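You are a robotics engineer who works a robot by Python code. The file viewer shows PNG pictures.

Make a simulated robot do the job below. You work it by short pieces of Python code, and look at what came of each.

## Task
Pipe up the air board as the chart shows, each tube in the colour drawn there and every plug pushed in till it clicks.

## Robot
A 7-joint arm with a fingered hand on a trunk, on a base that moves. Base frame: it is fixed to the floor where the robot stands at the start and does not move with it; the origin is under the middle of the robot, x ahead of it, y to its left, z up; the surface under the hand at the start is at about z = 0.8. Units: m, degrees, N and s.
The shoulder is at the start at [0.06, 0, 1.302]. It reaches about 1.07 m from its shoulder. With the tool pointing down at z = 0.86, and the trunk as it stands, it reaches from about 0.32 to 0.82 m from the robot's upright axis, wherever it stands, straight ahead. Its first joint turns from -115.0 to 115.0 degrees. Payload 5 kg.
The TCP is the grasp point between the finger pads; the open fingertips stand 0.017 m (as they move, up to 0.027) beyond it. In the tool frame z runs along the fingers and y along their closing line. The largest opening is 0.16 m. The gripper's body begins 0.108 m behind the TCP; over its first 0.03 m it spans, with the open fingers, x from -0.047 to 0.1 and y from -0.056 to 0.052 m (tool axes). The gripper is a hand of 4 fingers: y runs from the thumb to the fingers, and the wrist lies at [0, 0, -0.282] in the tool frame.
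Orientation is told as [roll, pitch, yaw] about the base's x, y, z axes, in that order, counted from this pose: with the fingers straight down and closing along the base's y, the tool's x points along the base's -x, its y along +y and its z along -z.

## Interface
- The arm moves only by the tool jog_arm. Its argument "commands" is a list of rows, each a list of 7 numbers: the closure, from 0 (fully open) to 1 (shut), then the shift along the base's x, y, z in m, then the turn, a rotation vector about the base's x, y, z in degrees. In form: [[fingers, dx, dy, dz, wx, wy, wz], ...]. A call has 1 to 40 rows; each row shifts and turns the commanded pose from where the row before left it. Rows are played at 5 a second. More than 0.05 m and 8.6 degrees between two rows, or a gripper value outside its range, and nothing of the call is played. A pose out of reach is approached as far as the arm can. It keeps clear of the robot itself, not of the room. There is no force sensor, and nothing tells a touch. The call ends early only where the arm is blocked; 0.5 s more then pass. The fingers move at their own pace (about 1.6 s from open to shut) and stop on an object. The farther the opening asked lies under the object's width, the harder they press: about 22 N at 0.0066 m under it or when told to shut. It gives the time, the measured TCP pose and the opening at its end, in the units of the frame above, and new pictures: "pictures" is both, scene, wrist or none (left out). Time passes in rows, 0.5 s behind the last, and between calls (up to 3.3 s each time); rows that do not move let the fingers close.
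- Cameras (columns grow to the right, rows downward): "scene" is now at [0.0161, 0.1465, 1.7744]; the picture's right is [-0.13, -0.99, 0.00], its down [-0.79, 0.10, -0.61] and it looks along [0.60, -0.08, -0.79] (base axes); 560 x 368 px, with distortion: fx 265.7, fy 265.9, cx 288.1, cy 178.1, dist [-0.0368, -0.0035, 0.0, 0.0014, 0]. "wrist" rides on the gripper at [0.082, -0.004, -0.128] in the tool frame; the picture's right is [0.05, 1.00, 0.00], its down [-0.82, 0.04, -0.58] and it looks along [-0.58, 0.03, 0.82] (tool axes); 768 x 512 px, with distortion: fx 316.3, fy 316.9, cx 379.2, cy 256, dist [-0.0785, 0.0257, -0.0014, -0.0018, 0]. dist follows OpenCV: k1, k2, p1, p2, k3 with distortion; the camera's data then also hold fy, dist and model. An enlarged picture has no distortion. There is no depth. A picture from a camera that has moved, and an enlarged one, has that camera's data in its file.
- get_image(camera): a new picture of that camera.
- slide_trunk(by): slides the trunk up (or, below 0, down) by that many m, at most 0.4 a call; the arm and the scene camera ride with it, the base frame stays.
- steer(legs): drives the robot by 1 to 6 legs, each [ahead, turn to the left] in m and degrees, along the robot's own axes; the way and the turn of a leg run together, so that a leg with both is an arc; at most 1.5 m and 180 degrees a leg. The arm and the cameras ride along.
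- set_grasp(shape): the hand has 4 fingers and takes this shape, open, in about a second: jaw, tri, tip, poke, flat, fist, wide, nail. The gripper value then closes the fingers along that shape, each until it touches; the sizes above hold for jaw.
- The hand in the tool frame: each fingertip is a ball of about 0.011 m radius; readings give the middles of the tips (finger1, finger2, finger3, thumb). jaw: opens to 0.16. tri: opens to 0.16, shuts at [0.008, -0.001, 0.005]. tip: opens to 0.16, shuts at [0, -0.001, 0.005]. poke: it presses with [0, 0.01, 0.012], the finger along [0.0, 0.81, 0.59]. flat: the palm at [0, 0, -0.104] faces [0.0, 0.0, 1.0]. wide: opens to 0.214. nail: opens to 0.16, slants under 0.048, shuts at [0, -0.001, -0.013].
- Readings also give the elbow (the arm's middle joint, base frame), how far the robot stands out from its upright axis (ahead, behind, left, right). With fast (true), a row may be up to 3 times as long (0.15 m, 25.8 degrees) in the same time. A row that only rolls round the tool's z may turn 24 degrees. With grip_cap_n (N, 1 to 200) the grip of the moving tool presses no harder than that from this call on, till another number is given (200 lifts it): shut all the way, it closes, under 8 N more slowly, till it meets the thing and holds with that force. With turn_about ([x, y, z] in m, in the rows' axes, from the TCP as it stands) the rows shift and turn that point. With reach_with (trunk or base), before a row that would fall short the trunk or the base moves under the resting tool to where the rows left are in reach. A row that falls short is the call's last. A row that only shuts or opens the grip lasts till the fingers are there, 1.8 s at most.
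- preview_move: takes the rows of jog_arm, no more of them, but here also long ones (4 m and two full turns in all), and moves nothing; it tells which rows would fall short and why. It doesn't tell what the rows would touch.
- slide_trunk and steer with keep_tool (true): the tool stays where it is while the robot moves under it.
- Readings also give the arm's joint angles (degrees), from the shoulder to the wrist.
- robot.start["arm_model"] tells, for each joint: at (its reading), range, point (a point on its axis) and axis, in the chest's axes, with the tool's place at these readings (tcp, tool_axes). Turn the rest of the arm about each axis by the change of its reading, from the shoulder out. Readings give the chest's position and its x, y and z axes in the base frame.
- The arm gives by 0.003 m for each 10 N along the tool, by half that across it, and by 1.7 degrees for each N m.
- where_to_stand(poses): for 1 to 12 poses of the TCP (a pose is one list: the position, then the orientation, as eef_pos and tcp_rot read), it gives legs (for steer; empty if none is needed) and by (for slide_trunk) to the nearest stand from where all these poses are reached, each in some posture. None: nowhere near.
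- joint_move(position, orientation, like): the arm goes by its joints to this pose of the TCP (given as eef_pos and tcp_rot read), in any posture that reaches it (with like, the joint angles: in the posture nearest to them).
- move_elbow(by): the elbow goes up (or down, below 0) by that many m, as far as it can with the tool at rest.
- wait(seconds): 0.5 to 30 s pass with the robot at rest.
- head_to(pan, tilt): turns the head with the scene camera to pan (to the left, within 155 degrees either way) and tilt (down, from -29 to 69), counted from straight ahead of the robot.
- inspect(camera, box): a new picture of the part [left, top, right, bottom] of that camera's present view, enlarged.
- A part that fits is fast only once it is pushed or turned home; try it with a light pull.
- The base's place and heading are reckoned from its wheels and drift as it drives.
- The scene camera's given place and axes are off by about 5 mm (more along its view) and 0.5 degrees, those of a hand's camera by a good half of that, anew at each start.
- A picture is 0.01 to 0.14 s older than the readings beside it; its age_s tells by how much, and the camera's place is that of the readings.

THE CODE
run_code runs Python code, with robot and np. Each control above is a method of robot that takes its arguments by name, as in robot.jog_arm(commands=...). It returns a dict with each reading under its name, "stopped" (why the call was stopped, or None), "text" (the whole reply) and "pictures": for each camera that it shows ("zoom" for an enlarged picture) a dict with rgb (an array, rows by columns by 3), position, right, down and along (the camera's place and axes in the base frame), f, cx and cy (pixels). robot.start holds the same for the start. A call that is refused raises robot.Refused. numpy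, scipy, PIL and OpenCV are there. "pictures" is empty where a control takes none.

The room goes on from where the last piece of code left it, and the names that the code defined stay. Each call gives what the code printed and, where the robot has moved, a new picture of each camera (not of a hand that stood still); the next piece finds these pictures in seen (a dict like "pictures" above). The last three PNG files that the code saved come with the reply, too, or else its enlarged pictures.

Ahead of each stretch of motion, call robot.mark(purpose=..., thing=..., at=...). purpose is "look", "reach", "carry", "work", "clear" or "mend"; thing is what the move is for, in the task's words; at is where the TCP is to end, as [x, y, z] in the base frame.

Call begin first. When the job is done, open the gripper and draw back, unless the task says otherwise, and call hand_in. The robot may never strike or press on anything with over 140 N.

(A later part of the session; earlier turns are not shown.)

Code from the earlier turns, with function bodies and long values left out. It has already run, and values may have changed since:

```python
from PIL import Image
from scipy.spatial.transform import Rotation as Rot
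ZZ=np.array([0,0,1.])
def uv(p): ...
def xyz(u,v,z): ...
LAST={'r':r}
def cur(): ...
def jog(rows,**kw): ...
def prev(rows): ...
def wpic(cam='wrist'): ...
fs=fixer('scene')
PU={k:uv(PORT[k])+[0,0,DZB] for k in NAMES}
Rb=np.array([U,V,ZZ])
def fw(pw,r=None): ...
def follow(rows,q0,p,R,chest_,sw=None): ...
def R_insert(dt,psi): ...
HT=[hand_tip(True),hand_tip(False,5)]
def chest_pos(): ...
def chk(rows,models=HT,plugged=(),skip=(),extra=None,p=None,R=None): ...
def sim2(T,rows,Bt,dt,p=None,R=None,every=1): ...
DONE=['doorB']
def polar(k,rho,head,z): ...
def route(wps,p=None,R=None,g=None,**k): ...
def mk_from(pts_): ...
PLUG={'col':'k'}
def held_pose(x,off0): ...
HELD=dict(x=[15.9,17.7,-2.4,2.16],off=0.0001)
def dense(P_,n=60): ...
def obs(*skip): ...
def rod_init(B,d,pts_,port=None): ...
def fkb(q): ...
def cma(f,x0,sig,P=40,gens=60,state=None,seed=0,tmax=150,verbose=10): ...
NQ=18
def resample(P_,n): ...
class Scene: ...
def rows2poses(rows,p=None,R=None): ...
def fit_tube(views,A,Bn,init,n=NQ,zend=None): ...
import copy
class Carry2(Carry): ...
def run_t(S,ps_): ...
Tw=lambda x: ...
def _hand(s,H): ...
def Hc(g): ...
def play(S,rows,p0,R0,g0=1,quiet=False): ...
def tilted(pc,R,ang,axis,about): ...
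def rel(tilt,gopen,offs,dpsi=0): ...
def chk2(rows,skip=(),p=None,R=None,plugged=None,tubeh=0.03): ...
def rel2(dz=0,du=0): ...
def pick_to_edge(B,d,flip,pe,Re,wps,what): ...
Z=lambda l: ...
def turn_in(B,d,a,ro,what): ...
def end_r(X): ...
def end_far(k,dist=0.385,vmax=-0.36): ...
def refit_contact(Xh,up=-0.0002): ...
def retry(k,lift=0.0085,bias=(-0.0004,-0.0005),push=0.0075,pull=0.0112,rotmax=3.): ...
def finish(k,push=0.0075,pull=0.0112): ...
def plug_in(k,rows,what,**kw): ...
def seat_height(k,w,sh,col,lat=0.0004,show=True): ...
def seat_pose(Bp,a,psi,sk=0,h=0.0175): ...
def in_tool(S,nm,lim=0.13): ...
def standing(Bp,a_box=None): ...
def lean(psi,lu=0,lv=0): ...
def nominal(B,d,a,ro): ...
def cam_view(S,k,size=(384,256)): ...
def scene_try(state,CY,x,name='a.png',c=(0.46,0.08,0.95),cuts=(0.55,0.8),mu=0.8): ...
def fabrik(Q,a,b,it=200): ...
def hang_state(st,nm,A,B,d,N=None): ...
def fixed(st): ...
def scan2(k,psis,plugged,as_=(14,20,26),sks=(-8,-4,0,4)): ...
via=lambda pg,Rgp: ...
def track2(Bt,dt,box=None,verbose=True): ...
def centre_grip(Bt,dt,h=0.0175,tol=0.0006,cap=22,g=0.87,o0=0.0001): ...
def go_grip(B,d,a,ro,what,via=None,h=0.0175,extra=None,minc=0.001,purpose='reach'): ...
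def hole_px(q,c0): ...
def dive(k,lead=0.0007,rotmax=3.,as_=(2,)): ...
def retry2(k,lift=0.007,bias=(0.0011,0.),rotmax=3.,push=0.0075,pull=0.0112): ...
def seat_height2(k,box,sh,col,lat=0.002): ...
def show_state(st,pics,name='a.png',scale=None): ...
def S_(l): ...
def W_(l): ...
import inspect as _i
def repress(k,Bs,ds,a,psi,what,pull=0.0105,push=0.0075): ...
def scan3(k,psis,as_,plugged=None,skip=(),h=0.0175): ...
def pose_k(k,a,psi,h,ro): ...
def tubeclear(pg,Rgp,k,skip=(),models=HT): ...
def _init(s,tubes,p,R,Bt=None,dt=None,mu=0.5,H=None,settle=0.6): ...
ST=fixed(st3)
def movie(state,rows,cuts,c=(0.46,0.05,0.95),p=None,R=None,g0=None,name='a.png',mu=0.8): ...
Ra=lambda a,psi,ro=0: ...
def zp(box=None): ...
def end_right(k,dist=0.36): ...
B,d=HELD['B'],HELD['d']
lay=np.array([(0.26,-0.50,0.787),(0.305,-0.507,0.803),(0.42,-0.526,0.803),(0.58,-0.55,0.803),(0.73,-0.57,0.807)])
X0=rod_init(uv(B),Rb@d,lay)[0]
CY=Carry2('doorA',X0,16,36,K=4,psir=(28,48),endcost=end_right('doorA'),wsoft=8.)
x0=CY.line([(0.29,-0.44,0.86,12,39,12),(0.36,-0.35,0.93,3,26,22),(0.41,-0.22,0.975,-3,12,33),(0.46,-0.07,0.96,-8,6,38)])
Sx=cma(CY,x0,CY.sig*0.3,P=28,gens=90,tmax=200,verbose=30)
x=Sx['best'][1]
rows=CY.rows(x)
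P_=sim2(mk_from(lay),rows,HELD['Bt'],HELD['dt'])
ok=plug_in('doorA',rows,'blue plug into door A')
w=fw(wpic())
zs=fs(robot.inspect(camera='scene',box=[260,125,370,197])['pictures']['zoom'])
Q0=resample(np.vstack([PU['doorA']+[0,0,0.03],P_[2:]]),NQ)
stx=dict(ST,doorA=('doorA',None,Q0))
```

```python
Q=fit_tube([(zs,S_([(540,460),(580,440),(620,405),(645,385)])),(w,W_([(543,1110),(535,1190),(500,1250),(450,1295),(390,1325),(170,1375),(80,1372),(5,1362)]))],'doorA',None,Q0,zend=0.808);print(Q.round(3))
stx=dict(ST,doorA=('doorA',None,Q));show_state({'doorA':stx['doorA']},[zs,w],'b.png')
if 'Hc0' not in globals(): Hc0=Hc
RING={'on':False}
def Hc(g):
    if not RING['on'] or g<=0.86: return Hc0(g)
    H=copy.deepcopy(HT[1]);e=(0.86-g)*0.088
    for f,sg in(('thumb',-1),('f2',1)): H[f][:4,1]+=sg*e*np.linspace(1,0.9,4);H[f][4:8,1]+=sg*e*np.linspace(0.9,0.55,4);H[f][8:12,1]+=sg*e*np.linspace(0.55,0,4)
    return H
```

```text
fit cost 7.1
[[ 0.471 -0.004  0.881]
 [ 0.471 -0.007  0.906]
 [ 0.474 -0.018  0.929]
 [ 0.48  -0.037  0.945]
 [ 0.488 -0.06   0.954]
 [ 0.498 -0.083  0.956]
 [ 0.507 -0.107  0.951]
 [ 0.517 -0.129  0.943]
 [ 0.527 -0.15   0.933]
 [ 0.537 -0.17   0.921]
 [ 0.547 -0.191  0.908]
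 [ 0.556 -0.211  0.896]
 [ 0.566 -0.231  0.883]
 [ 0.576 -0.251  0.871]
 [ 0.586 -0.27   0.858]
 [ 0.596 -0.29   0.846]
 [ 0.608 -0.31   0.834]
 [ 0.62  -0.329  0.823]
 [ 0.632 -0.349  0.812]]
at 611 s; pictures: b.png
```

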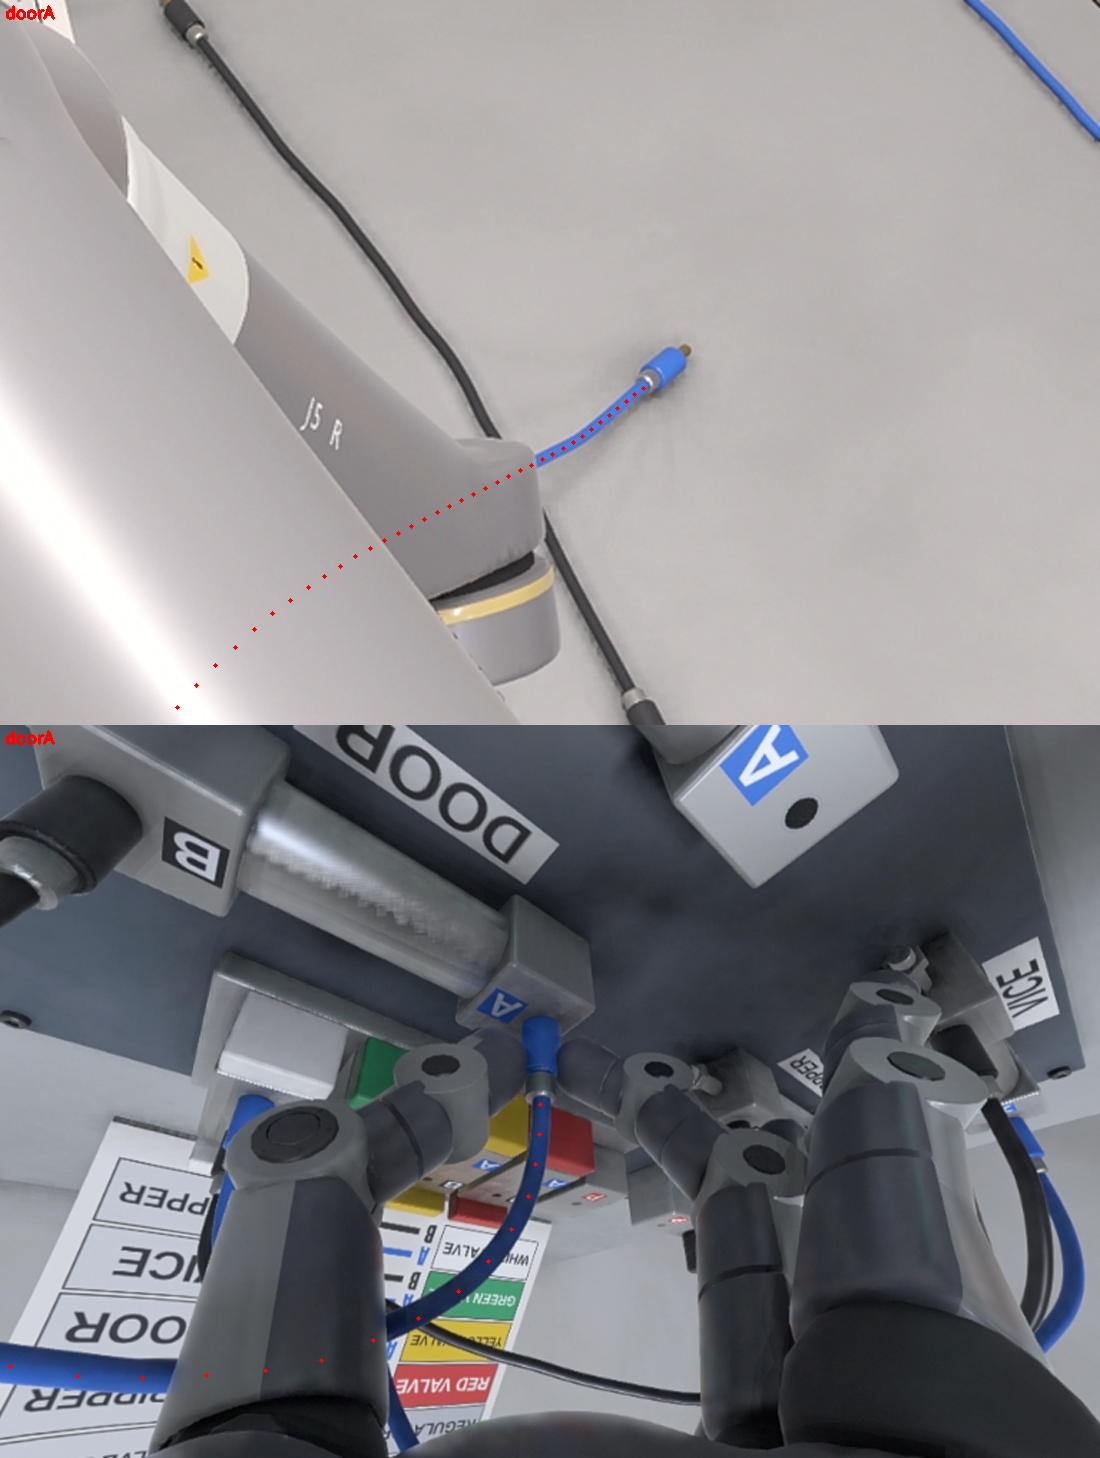

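```python
p,R=cur();p0=p+[0,0,-0.004];RING['on']=False
pr=xyz(0.555,-0.209,0.868);Rr=lean(97,0,-8)
wps=[(p0-0.04*R[:,2]+xyz(-0.008,-0.004,0),R,0.82),(xyz(0.452,-0.06,0.99),lean(52,-8,-8),0.7),(xyz(0.525,-0.175,0.985),lean(88,0,-8),0.6),(pr+[0,0,0.045],Rr,0.6),(pr,Rr,0.6)]
rows=[[0.86,0,0,-0.004,0,0,0]]+route(wps,p=p0,R=R,g=0.86,step=0.035,rstep=8)
prev(rows);chk2(rows);chk(rows,extra=obs());print(follow(rows,LAST['r']['joint angles'],p,R,chest_pos()).round(0)[::4])
S=movie(fixed(stx),rows,(4,9),c=(0.48,-0.12,0.93))
```

```text
17 rows: every row is in reach
fingertips at the last pose, as now bent (base frame): [[0.512, -0.099, 0.876], [0.58, -0.035, 0.868], [0.495, -0.041, 0.866], [0.608, -0.022, 0.868]]
 rigid -1 6 28 51 67 81 95 100 96 98 92 92 99 94 78 56 41 ('thumb', 'plug doorA')
-1 12 36 51 48 48 50 59 66 62 59 48 45 42 45 37 23 ('thumb', 'doorA')
[[ -39.   59.  -35.  123.  -55.  -53.  -35.    1.]
 [ -51.   48.  -48.  123.  -92.  -47.   -8.    1.]
 [ -56.   55.  -56.  110. -118.  -59.    4.    1.]
 [ -38.   56.  -49.   99. -119.  -53.  -35.    1.]
 [ -30.   69.  -42.   89. -116.  -47.  -44.    1.]]
 tension 0.0 0.0 0.0 0.0
 tension 0.0 0.0 0.0 0.0 0.0
 tension 0.0 0.0 0.0 0.0 0.0 0.0 0.0 0.0
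at 611 s; pictures: scene, wrist, a.png
```

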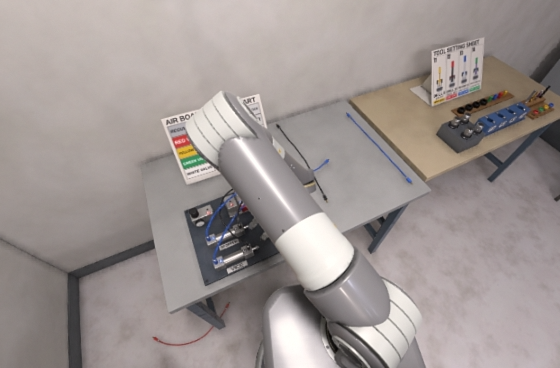

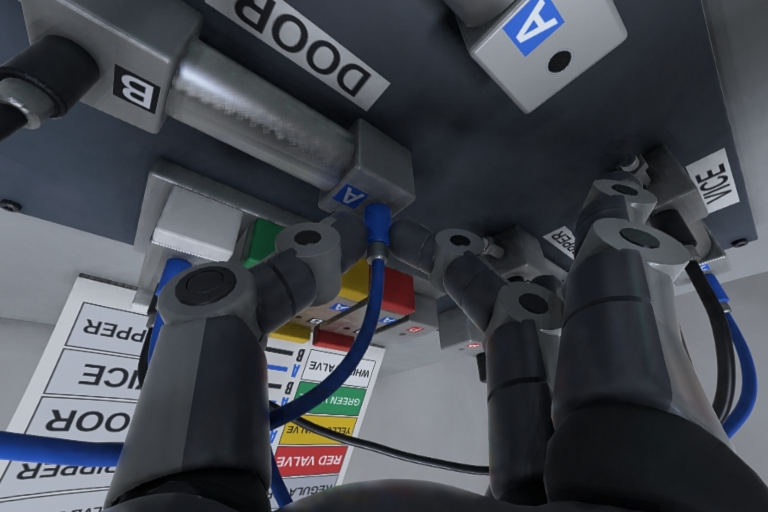

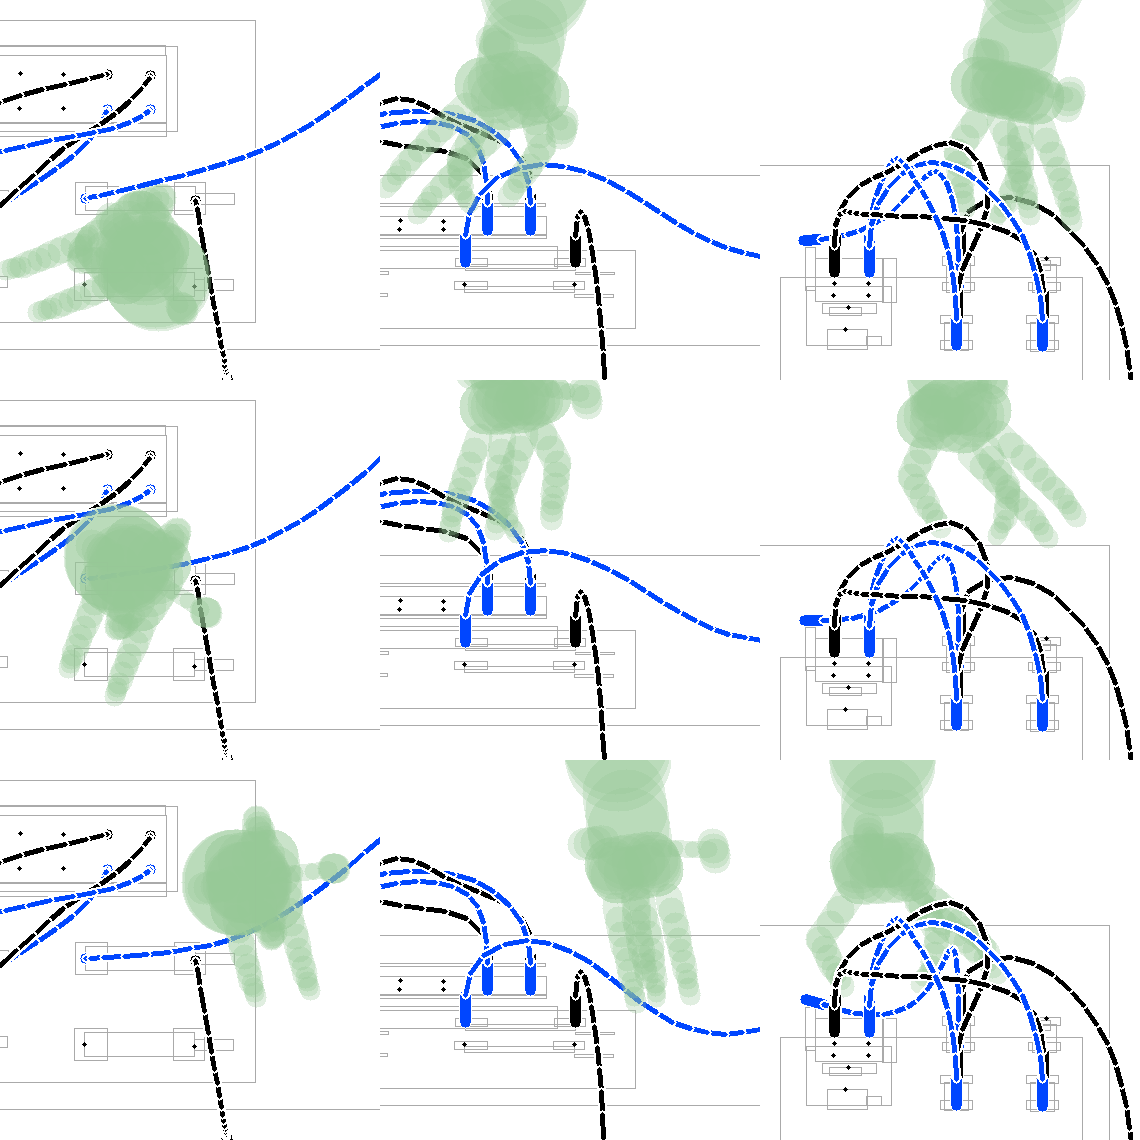

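```python
pr=xyz(0.555,-0.209,0.868);Rr=lean(100,0,12)
wps=[(p0-0.04*R[:,2]+xyz(-0.008,-0.004,0),R,0.82),(xyz(0.45,-0.06,0.995),lean(54,10,12),0.7),(xyz(0.53,-0.185,0.985),lean(90,3,12),0.6),(pr-0.05*Rr[:,2],Rr,0.6),(pr,Rr,0.6)]
rows=[[0.86,0,0,-0.004,0,0,0]]+route(wps,p=p0,R=R,g=0.86,step=0.035,rstep=8)
prev(rows);chk2(rows);chk(rows,extra=obs());print(follow(rows,LAST['r']['joint angles'],p,R,chest_pos()).round(0)[::4])
RING['on']=False
S=movie(fixed(stx),rows,(9,),c=(0.48,-0.12,0.93));RING['on']=True
sw=[(polar('doorA',0.2,-72,0.95),lean(98,0,8),1),(polar('doorA',0.175,-100,1.01),lean(75,0,5),1),(polar('doorA',0.17,-135,1.01),lean(42,0,0),1),(polar('doorA',0.17,-168,0.97),lean(10,0,0),1),(xyz(0.29,0.0,0.86),lean(0,8,0),1)]
rows2=[[1,0,0,0,0,0,0]]*3+route(sw,p=pr,R=Rr,g=1,step=0.035,rstep=8);prev(rows+rows2);ims=[];pp,RR=pr,Rr;g0=0.6;a=0
for b in(9,13,len(rows2)):
    play(S,rows2[a:b],pp,RR,g0);g0=1;pu_,Ru_=rows2poses(rows2[a:b],pp,RR)[-1];pp,RR=Rb.T@pu_,Rb.T@Ru_;ims.append(S.draw(c=(0.40,-0.12,0.86),res=0.0015));a=b
Image.fromarray(np.vstack(ims)).save('b.png');print(S.plug('doorA'),S.plug('doorB'));chk(rows2,p=pr,R=Rr,extra=obs(),plugged=DONE);print(follow(rows+rows2,LAST['r']['joint angles'],p,R,chest_pos()).round(0)[-16::3])
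```

```text
16 rows: every row is in reach
fingertips at the last pose, as now bent (base frame): [[0.516, -0.102, 0.86], [0.58, -0.034, 0.867], [0.496, -0.045, 0.871], [0.608, -0.019, 0.869]]
 rigid -1 5 26 51 81 105 104 103 96 92 97 103 101 87 59 43 ('thumb', 'plug doorA')
-1 11 35 58 61 72 74 70 52 48 53 55 58 62 45 30 ('thumb', 'doorA')
[[-39.  59. -35. 123. -55. -53. -35.   1.]
 [-44.  45. -47. 128. -78. -54. -28.   1.]
 [-36.  50. -51. 111. -94. -65. -38.   1.]
 [-21.  64. -46.  85. -98. -76. -49.   1.]]
 tension 0.0 0.0 0.0 0.0 0.0 0.0 0.0 0.0 0.0
 tension 0.0 0.0 0.0 0.0 0.0 0.0 0.0
38 rows: every row is in reach
fingertips at the last pose, as now bent (base frame): [[0.217, 0.177, 0.858], [0.273, 0.102, 0.859], [0.276, 0.187, 0.864], [0.282, 0.073, 0.86]]
 tension 0.0 0.0 0.0 0.0 0.0 0.0 0.0 0.0 0.0
 tension 0.0 0.0 0.0 0.0
 tension 0.0 0.0 0.0 0.0 0.0 0.0 0.0 0.0 0.0
(array([ 0.6407, -0.371 ,  0.8062]), array([ 0.6628, -0.7233, -0.1939])) (array([ 0.2721, -0.1596,  0.5595]), array([-0.049 , -0.0085, -0.9988]))
30 30 30 42 41 40 49 66 81 78 77 76 78 83 88 92 99 84 60 47 42 35 ('f3', 'doorrod')
[[ -30.   59.  -51.   97. -101.  -70.  -49.    1.]
 [ -40.   51.  -59.  115. -102.  -65.  -35.    1.]
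 [ -53.   48.  -66.  129. -101.  -57.  -18.    1.]
 [ -63.   46.  -67.  138.  -97.  -53.    3.    1.]
 [ -67.   49.  -56.  144.  -80.  -44.   14.    1.]
 [ -63.   60.  -41.  146.  -40.  -47.   -6.    1.]]
at 611 s; pictures: scene, wrist, a.png, b.png
```

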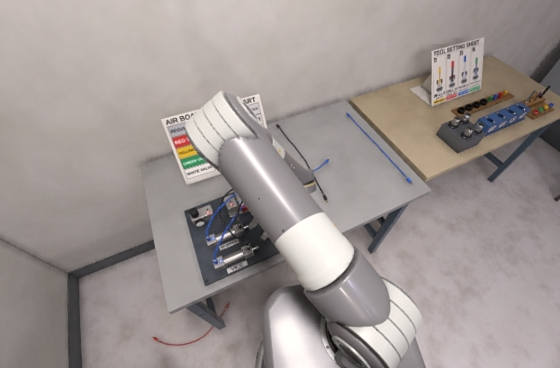

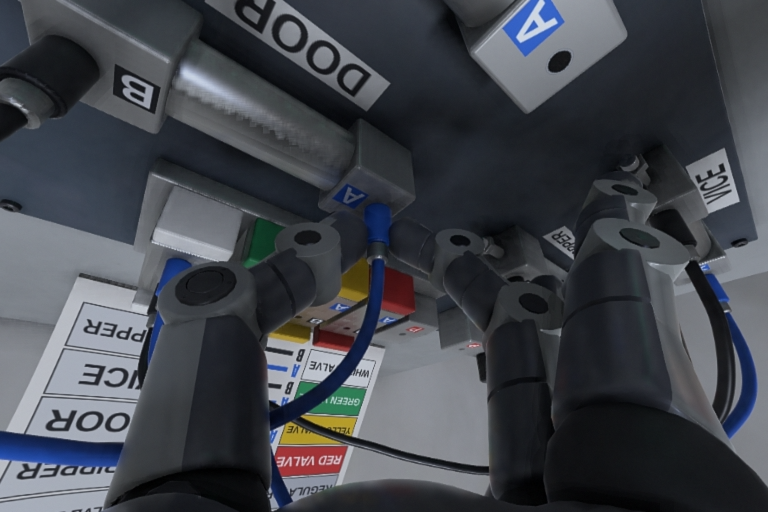

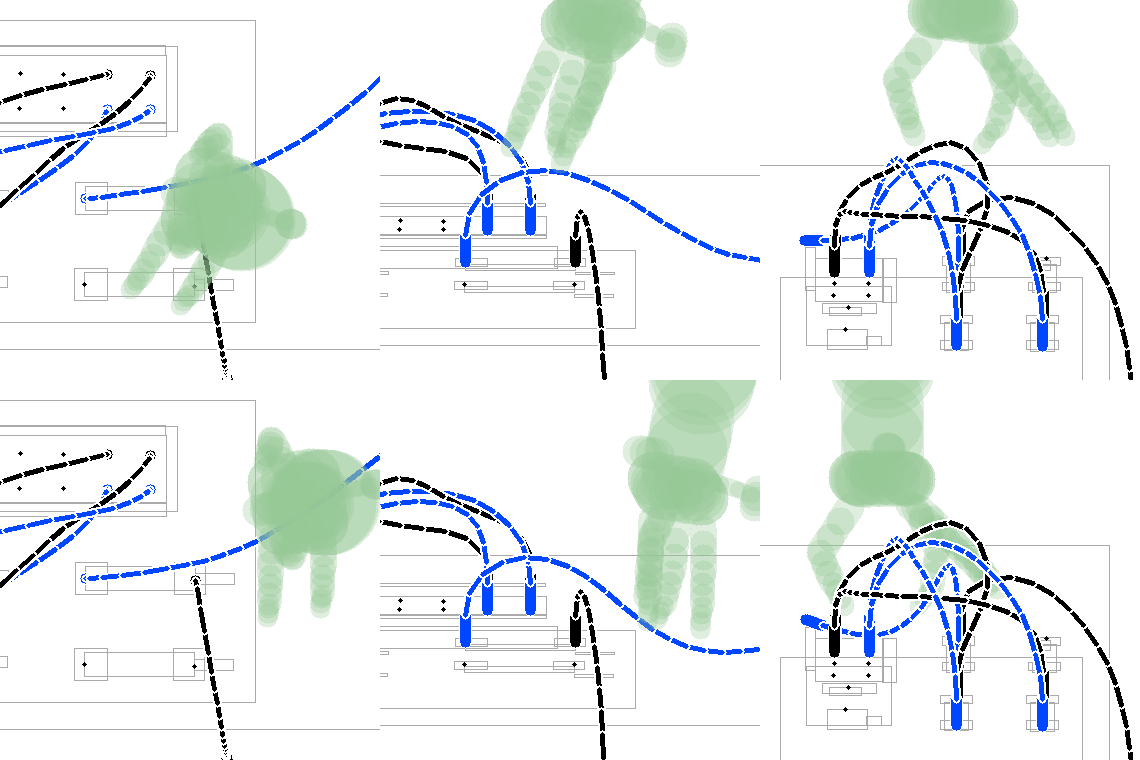

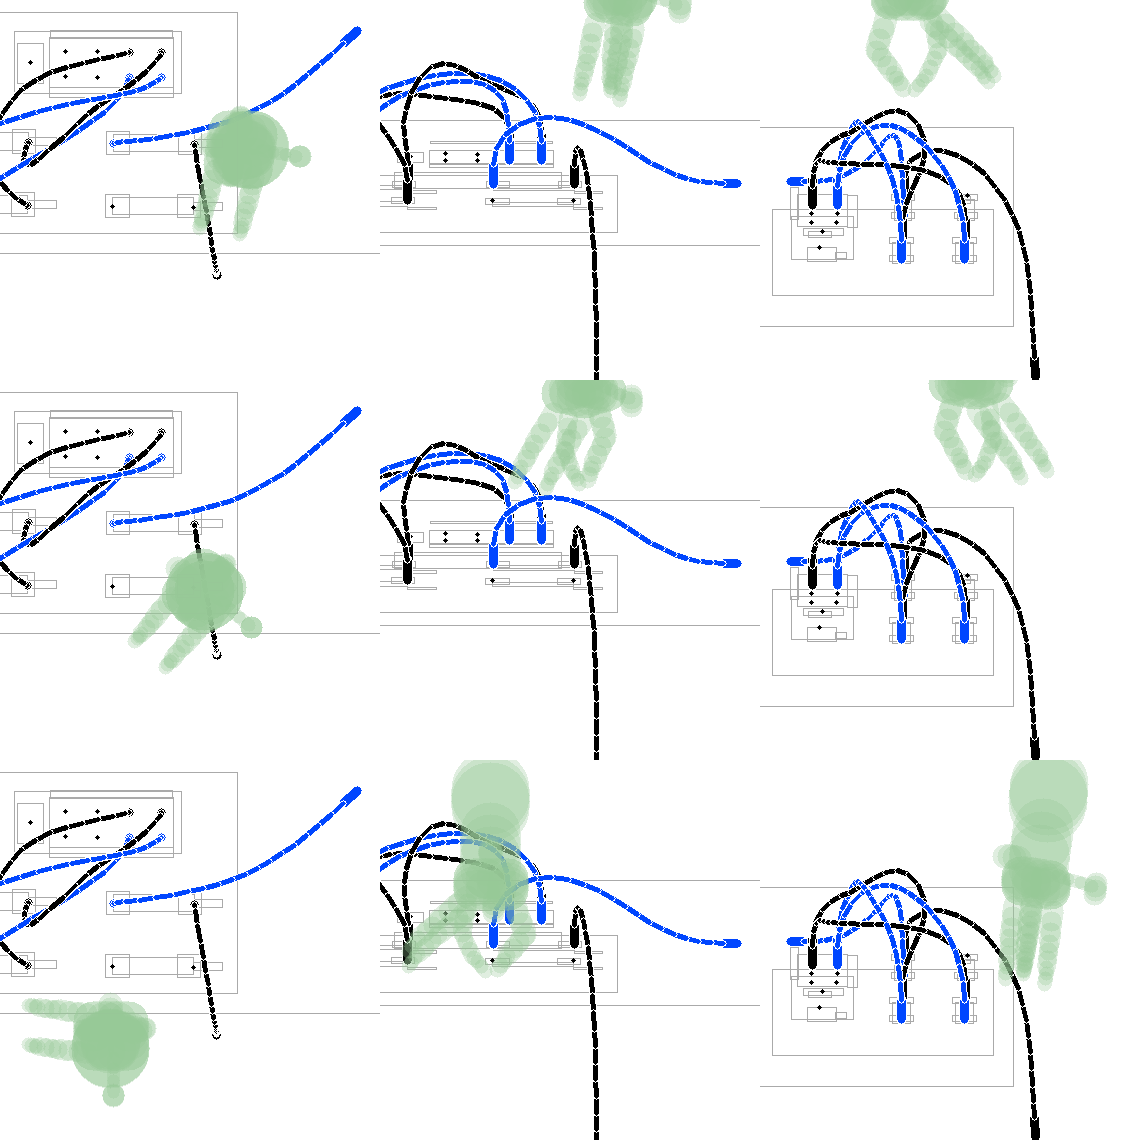

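```python
RING['on']=False
wps=[(p0-0.04*R[:,2]+xyz(-0.008,-0.004,0),R,0.82),(xyz(0.45,-0.06,0.995),lean(54,10,12),0.7),(xyz(0.525,-0.18,0.99),lean(88,3,12),0.55),(pr-0.085*Rr[:,2],Rr,0.55)]
rows=[[0.86,0,0,-0.004,0,0,0]]+route(wps,p=p0,R=R,g=0.86,step=0.035,rstep=8);t=prev(rows)
robot.mark(purpose='reach',thing='hook the free part of the blue door tube',at=list(map(float,pr)))
r=jog(rows,grip_cap_n=22)
w=fw(wpic());zs=fs(robot.inspect(camera='scene',box=[210,135,370,240])['pictures']['zoom']);show_state({'doorA':stx['doorA'],'doorB':stx['doorB']},[zs,w])
```

```text
13 rows: every row is in reach
fingertips at the last pose, as now bent (base frame): [[0.521, -0.118, 0.943], [0.586, -0.051, 0.95], [0.501, -0.062, 0.954], [0.613, -0.036, 0.952]]
t 614.5 stop None uvz [ 0.5553 -0.2286  0.9542] rot [-2.2, -12.0, 118.4] open 0.0713 q [-19.0, 65.3, -46.3, 81.0, -98.5, -79.0, -49.3] chest [-0.0764, 0.0001, 1.2912]
at 614 s; pictures: scene, wrist, a.png
```

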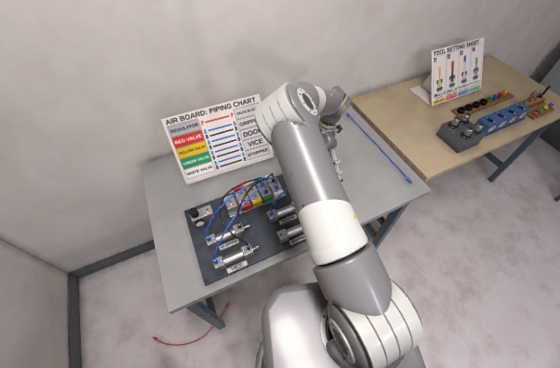

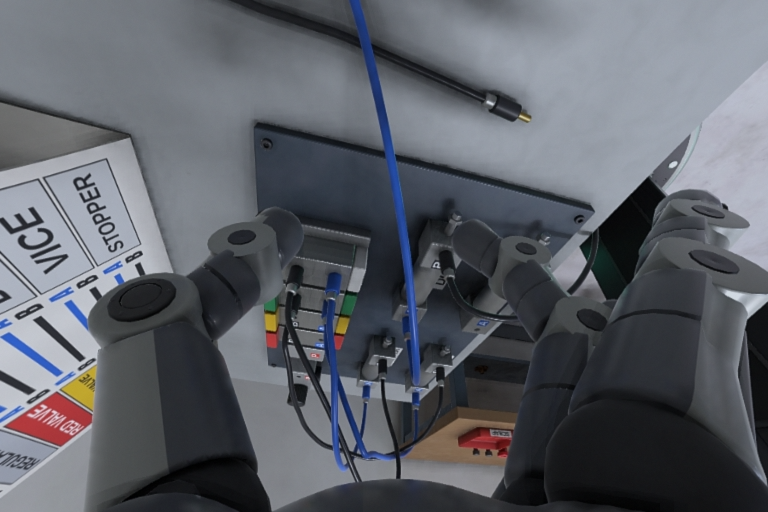

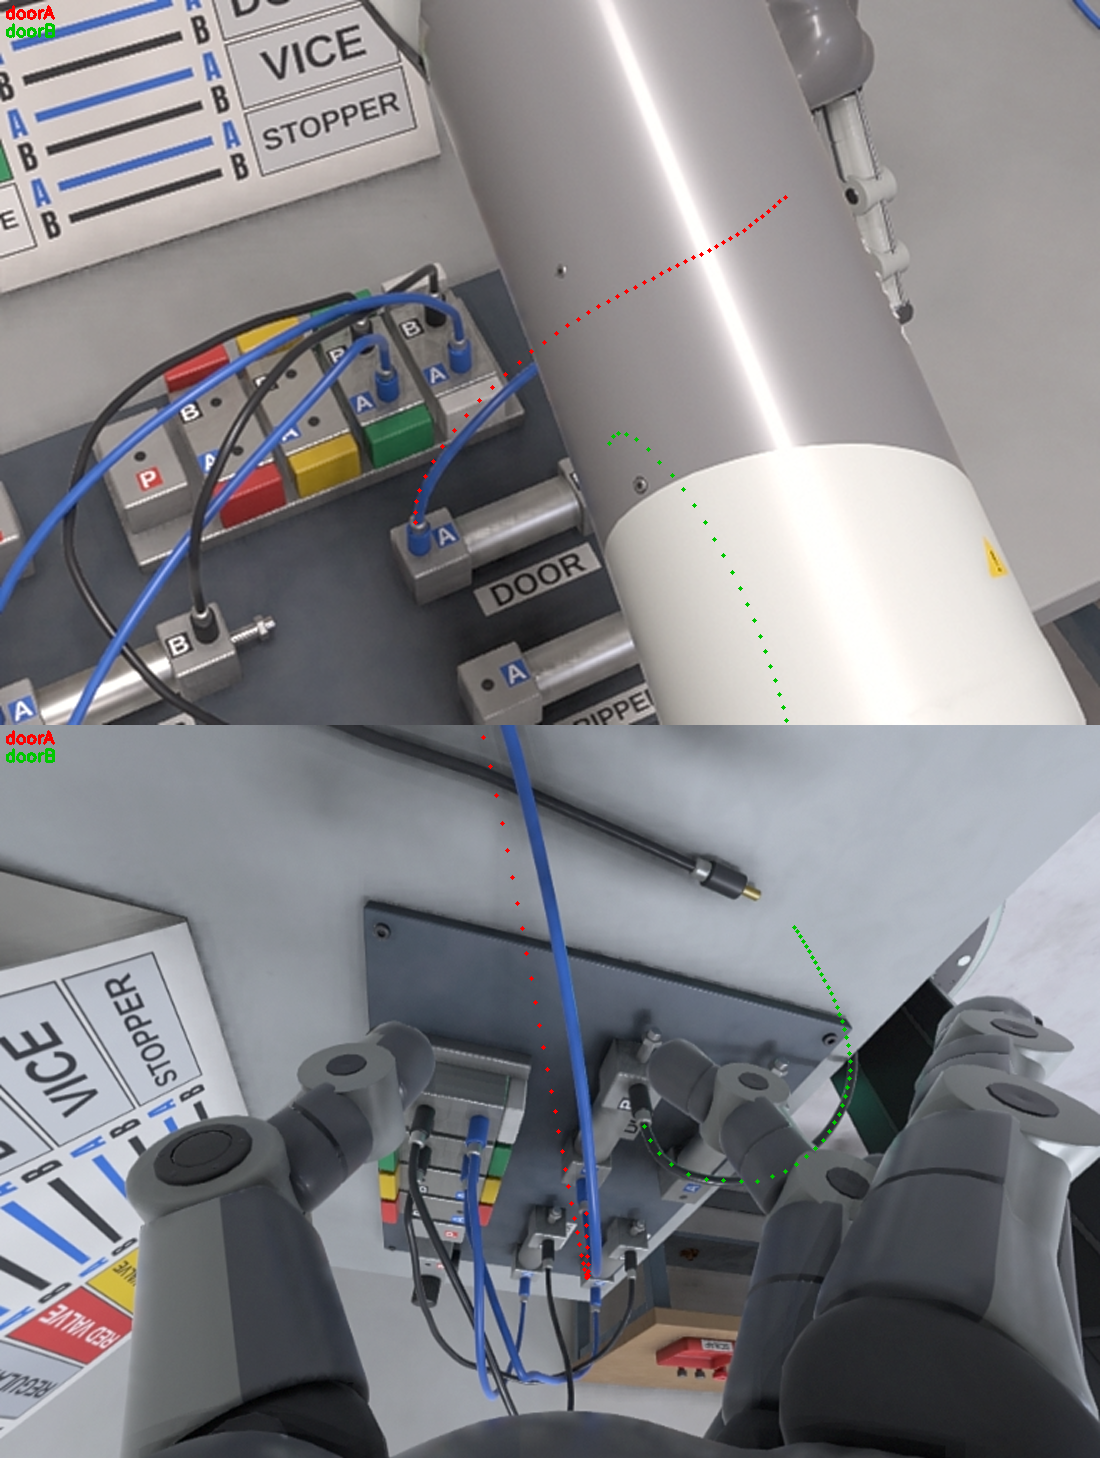

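```python
Q=fit_tube([(zs,S_([(420,510),(432,470),(465,428),(500,395),(530,372)])),(w,W_([(510,730),(535,840),(558,940),(575,1040),(588,1140),(596,1230),(596,1268)]))],'doorA',None,Q,zend=0.808);print(Q.round(3)[8:14]);stx=dict(ST,doorA=('doorA',None,Q))
Qd=dense(Q,200);i=np.abs(Qd[:,1]+0.198).argmin();c=Qd[i];pr=xyz(c[0],c[1]+0.004,c[2]-0.034);print(c,uv(pr))
p,R=cur();rows=route([(pr-0.04*Rr[:,2],Rr,0.58),(pr,Rr,0.62)],step=0.025)+[[0.8,0,0,0,0,0,0],[1,0,0,0,0,0,0]];t=prev(rows);c_=chk(rows,extra=obs(),plugged=DONE)
if 'every row' in t and c_>0.005: r=jog(rows,grip_cap_n=10)
```

```text
fit cost 3.6
[[ 0.516 -0.16   0.947]
 [ 0.525 -0.182  0.938]
 [ 0.534 -0.203  0.927]
 [ 0.544 -0.224  0.915]
 [ 0.554 -0.243  0.902]
 [ 0.564 -0.261  0.888]]
[ 0.5319 -0.1983  0.9301] [ 0.5319 -0.1943  0.8961]
7 rows: every row is in reach
fingertips at the last pose, as now bent (base frame): [[0.47, -0.106, 0.901], [0.524, -0.04, 0.89], [0.443, -0.054, 0.913], [0.608, 0.003, 0.895]]
70 53 39 36 36 36 36 ('f3', 'tube')
t 618.5 stop None uvz [ 0.5326 -0.1947  0.8971] rot [-2.1, -11.6, 118.0] open 0.0 q [-22.5, 67.7, -44.3, 88.1, -95.7, -70.6, -56.2] chest [-0.0763, -0.0001, 1.2911]
at 619 s; pictures: scene, wrist
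```

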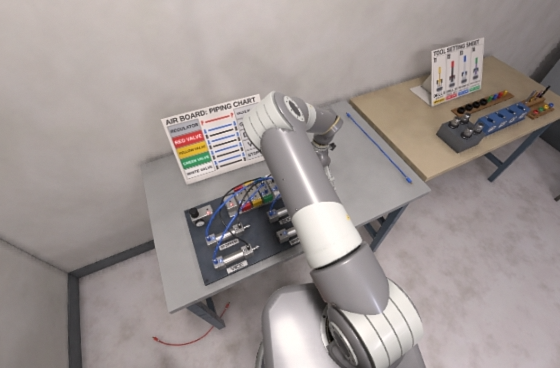

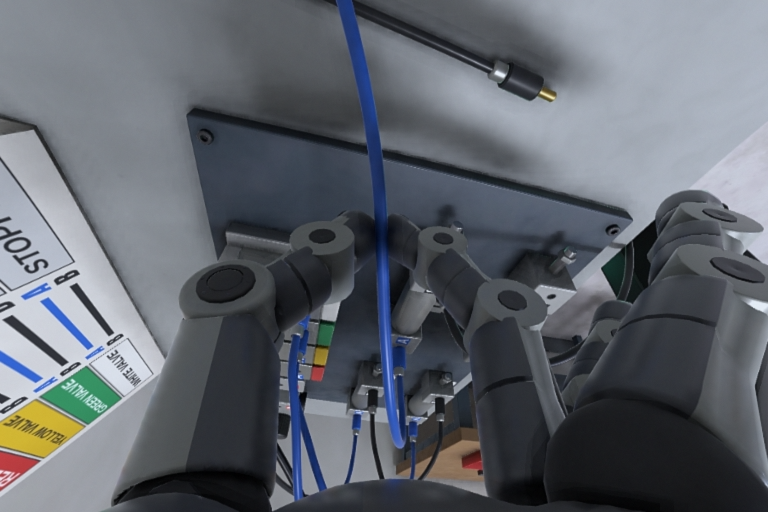

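```python
RING['on']=True;p,R=cur()
sw=[(polar('doorA',0.195,-78,0.965),lean(95,0,8),1),(polar('doorA',0.175,-103,1.01),lean(73,0,5),1),(polar('doorA',0.168,-135,1.01),lean(42,-2,0),1),(polar('doorA',0.168,-166,0.97),lean(12,-2,0),1),(xyz(0.29,-0.005,0.85),lean(0,6,0),1)]
rows=route(sw,step=0.033,rstep=8);prev(rows);chk(rows,extra=obs(),plugged=DONE);print(follow(rows,LAST['r']['joint angles'],p,R,chest_pos()).round(0)[::4])
S=movie(fixed(stx),rows,(6,10,14),c=(0.40,-0.12,0.88));S.rest(1.5);print(S.plug('doorA'),S.plug('doorB'))
```

```text
18 rows: every row is in reach
fingertips at the last pose, as now bent (base frame): [[0.208, 0.194, 0.862], [0.274, 0.094, 0.842], [0.264, 0.213, 0.868], [0.28, 0.075, 0.845]]
35 37 50 66 80 78 77 76 78 83 87 92 98 75 54 47 39 29 ('f3', 'plate')
[[ -24.   66.  -46.   89.  -97.  -71.  -55.    1.]
 [ -37.   52.  -57.  110. -101.  -68.  -40.    1.]
 [ -54.   49.  -66.  128. -102.  -59.  -14.    1.]
 [ -66.   48.  -65.  139.  -95.  -53.   15.    1.]
 [ -62.   59.  -43.  144.  -51.  -45.   -0.    1.]]
 tension 0.0 0.0 0.0 0.0 0.0 0.0
 tension 0.0 0.0 0.0 0.0
 tension 0.0 0.0 0.0 0.0
 tension 0.0 0.0 0.0 0.0
(array([ 0.2339, -0.0041,  0.6042]), array([-0.0641, -0.0005, -0.9979])) (array([ 0.272 , -0.16  ,  0.5595]), array([-0.049 , -0.0086, -0.9988]))
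at 619 s; pictures: scene, wrist, a.png
```

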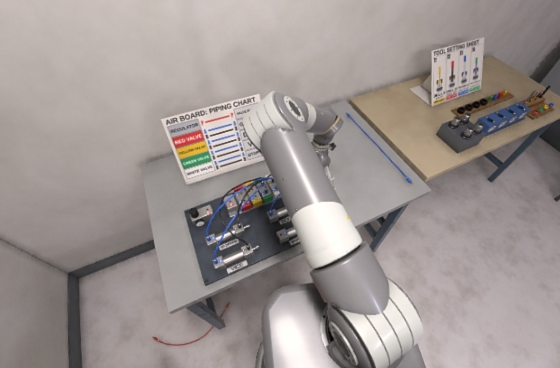

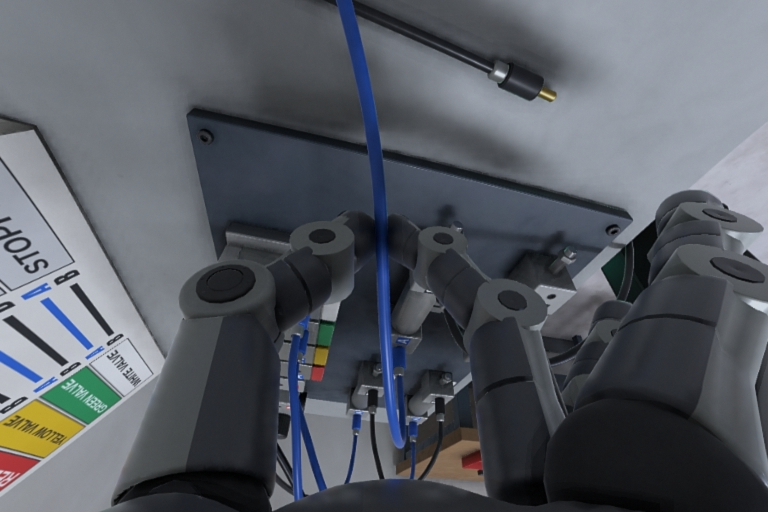

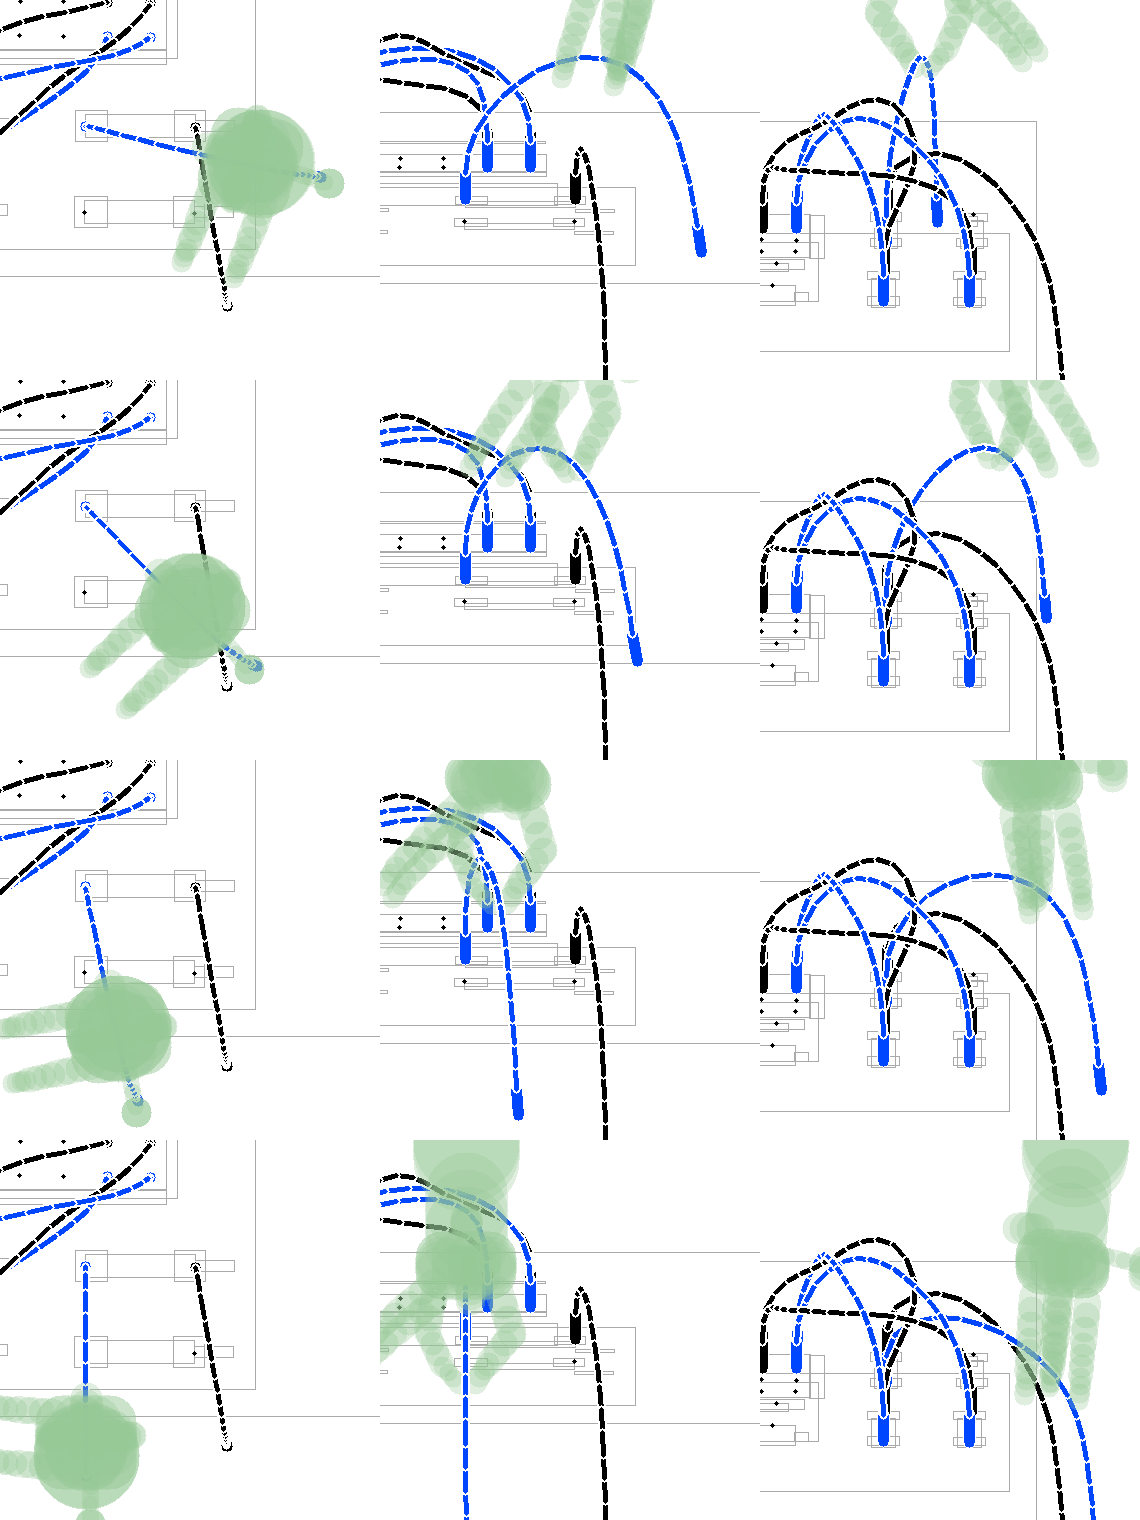

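```python
robot.mark(purpose='carry',thing='free end of the blue door tube over the front edge, for an end-on grip',at=list(map(float,sw[-1][0])))
r=jog(rows,grip_cap_n=10);RING['on']=False
w=fw(wpic());zs=fs(robot.inspect(camera='scene',box=[170,150,370,330])['pictures']['zoom']);Image.fromarray(zs['rgb']).save('a.png')
```

```text
t 622.7 stop None uvz [ 0.2898 -0.003   0.8494] rot [-0.1, -5.6, 18.2] open 0.0 q [-63.7, 63.5, -41.9, 143.4, -44.6, -48.7, -0.6] chest [-0.0763, 0.0002, 1.2911]
at 623 s; pictures: scene, wrist, a.png
```

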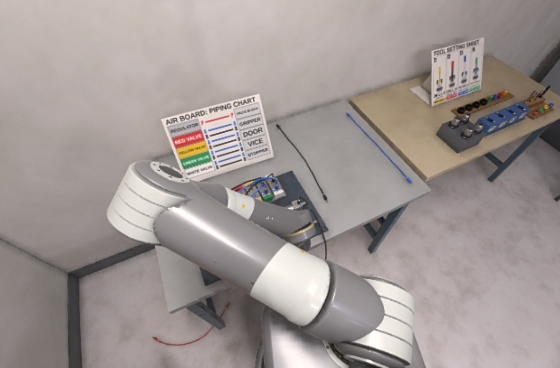

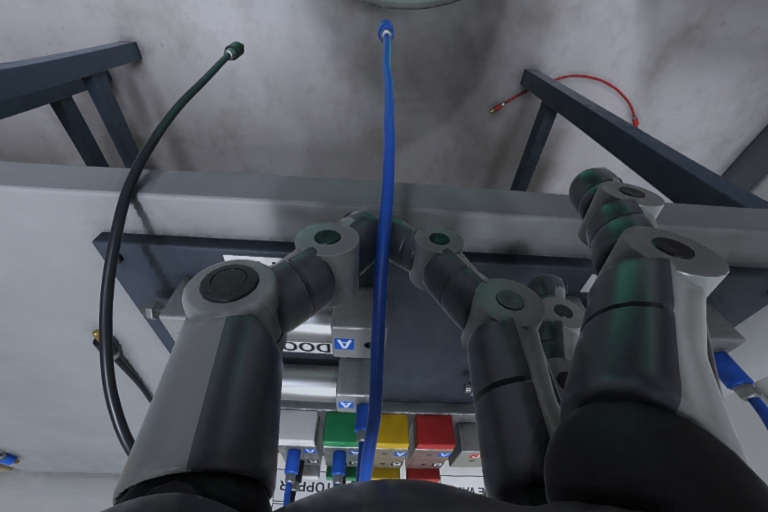

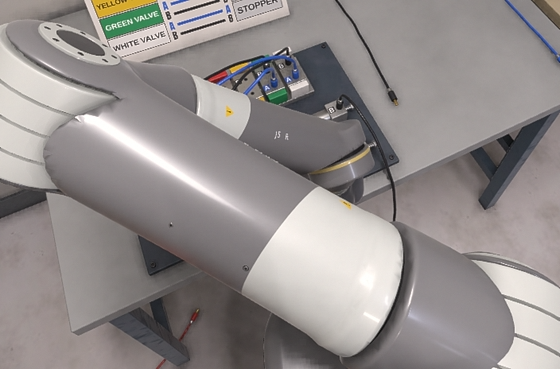

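```python
import textwrap
s0=textwrap.dedent(_i.getsource(Scene._init0))
s1=s0.replace('''<site name="h1" pos="%s"/>\'''','''<site name="h1" pos="%s"/><site name="h2" pos="0 0 0"/>\'''').replace('''<site name="%ss0"/>''','''<site name="tw'+nm+'" pos="0.02 0 0.03"/><site name="%ss0"/>''')
print(s1[s1.find('<site name="tw')-420:s1.find('<site name="tw')+300])
```

```text
%s%d" pos="%s"><joint name="%sj%d" type="ball" stiffness="%g" damping="%g" armature="4e-6"/><geom type="capsule" fromto="0 0 0 0 0 %f" size="0.003" mass="%g"/>'%(nm,i,F(PU[A]+[0,0,0.03] if i==0 else [0,0,LQ]),nm,i,kk,k*0.04,LQ,0.03*LQ)
        w+='<body name="%s%d" pos="0 0 %f"><joint type="ball" stiffness="%g" damping="%g" armature="4e-6"/><geom type="capsule" fromto="0 0 0.013 0 0 0.026" size="0.007" mass="%g" %s/><site name="tw'+nm+'" pos="0.02 0 0.03"/><site name="%ss0"/><site name="%ss1" pos="0 0 0.03"/>'%(nm,NQ,LQ,2*k,k*0.04,MP0,'contype="0" conaffinity="0"' if Bn else '',nm,nm)+'</body>'*(NQ+1)
        if Bn and Bn!='held': w+='<site name="%sw0" pos="%s"/><site name="%sw1" pos="%s"/><geom type="cylinder"
at 623 s; pictures: none, as the robot has not moved
```

```python
s1=s0.replace('''<site name="h1" pos="%s"/>\'''','''<site name="h1" pos="%s"/><site name="h2" pos="0 0 0"/>\'''').replace('''<site name="%ss0"/>''','''<site name="%ss2" pos="0.02 0 0.03"/><site name="%ss0"/>''').replace("if Bn else '',nm,nm)+'</body>'","if Bn else '',nm,nm,nm)+'</body>'")
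s1=s1.replace("    s.m=mujoco.MjModel","    hn=[nm for nm,v in tubes.items() if v[1]=='held']\n    if hn and TW['on']: eq+='<connect site1=\"%ss2\" site2=\"h2\" solref=\"0.005 1\" solimp=\"0.999 0.9999 0.001\"/>'%hn[0]\n    s.m=mujoco.MjModel")
s1=s1.replace("    mujoco.mj_forward(s.m,s.d);s.rest(settle)","    mujoco.mj_forward(s.m,s.d)\n    if hn and TW['on']:\n        o_=s.d.site(hn[0]+'s2').xpos-s.d.site(hn[0]+'s1').xpos;o_=R.T@o_;o_-=dt*(o_@dt);s.m.site('h2').pos[:]=Bt+o_/np.linalg.norm(o_)*0.02;s.m.site_sameframe[s.m.site('h2').id]=0\n        for i in range(s.m.njnt):\n            pass\n        mujoco.mj_forward(s.m,s.d)\n    s.rest(settle)")
TW={'on':False};ns={};exec(s1,globals(),ns);Scene._init0=ns['__init__'];SRC_SCENE=s1
Bh=xyz(0.272,-0.003,0.56);dh=-ZZ.copy()
def nominal2(Bh,dh,a,psi,q0=None):
    Bt_,dt_=held_pose([16.8,a,-1.5,1.7],0.0004);R_=R_insert(dt_,psi);ax=np.cross(-ZZ,dh);R_=Rot.from_rotvec(ax).as_matrix()@R_;pg=Bh-R_@Bt_;p,R=cur()
    q=follow(route([(pg,R_,1)]),LAST['r']['joint angles'],p,R,chest_pos())[-1];return dict(p=pg,R=R_,Bt=Bt_,dt=dt_,q0=q[:7])
for psi0 in(-30,0,30,50): print(psi0,nominal2(Bh,dh,22,psi0)['q0'].round(0))
N=nominal2(Bh,dh,23,20);ST1,X0=hang_state(ST,'doorA','doorA',Bh,dh)
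CY=Carry2('yelA',X0,30,-120,K=7,port='doorA',psir=(-127,-112),wsoft=3.,soft=obs('grnB'),**N);CY.wcross=0;CY.gates=()
x0=CY.line([(0.255,0.0,0.75,0,0,15),(0.29,0.03,0.93,0,0,0),(0.38,0.09,1.06,0,0,-30),(0.50,0.12,1.08,0,0,-65),(0.62,0.09,1.04,0,0,-100),(0.66,0.04,0.93,0,0,-120),(0.615,0.025,0.90,0,0,-120)]);CY.show(x0)
```

```text
-30 [-67. 104. -17. 114.  22. -51.   1.]
0 [-61. 108. -19. 115.  17. -70. -18.]
30 [-55. 111. -25. 113.   6. -82. -36.]
50 [-53. 112. -29. 110.  -4. -86. -47.]
{'rate': 194.6, 'len': 11.1, 'joints': 119.6, 'rigid': 0.0, 'soft': 0.0, 'hinge': 15.1, 'other': 1.5, 'hand': 0.0, 'cross': 0.0, 'end': 0.0, 'psi': 0.0}
hinge 1 0 -1 -2 -2 -1 0 1 3 6 8 9 9 9 9 8 7 6 5 4 3 2 1 0 -1 -1 -2 -2 -2 -3 -3 -4 -4 -4
other 0 0 0 0 0 0 -1 -1 -2 -2 -3 -4 -5 -6 -6 -7 -7 -7 -6 -5 -3 -2 -1 0 1 1 2 2 3 3 4 4 4 4
rigid 36 37 43 37 34 47 50 50 50 50 50 50 50 50 50 50 50 50 50 50 50 50 33 21 17 21 22 18 13 11
soft 35 35 35 35 35 35 35 35 35 35 35 35 35 35 35 35 35 35 35 35 35 35 35 35 35 35 35 25 17 12
tube-hand 18 13 10 10 13 19 26 26 27 27 28 28 29 29 29 30 30 29 29 28 27 27 23 20 18 16 16 13 9 8
tube-tube 50 50 50 50 50 50 50 42 39 39 43 47 50 50 50 50 50 50 50 50 50 47 47 50 50 50 50 50 43 39 44 44 44 44
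q min [-93.  12. -58.  49. -44. -90. -30.] max [-43. 108. -22. 161.  12.  89.  13.] end [-50.  68. -35.  77.  -0.  66.  13.] psi -120 length 1.05 end [ 0.471 -0.004  0.849]
[[   0.26    0.      0.75    0.      0.     15.  ]
 [   0.29    0.03    0.93    0.      0.      0.  ]
 [   0.38    0.09    1.06    0.      0.    -30.  ]
 [   0.5     0.12    1.08    0.      0.    -65.  ]
 [   0.62    0.09    1.04    0.      0.   -100.  ]
 [   0.66    0.04    0.93    0.      0.   -120.  ]
 [   0.62    0.02    0.9     0.      0.   -120.  ]]
cost 341.8
at 623 s; pictures: a.png
```

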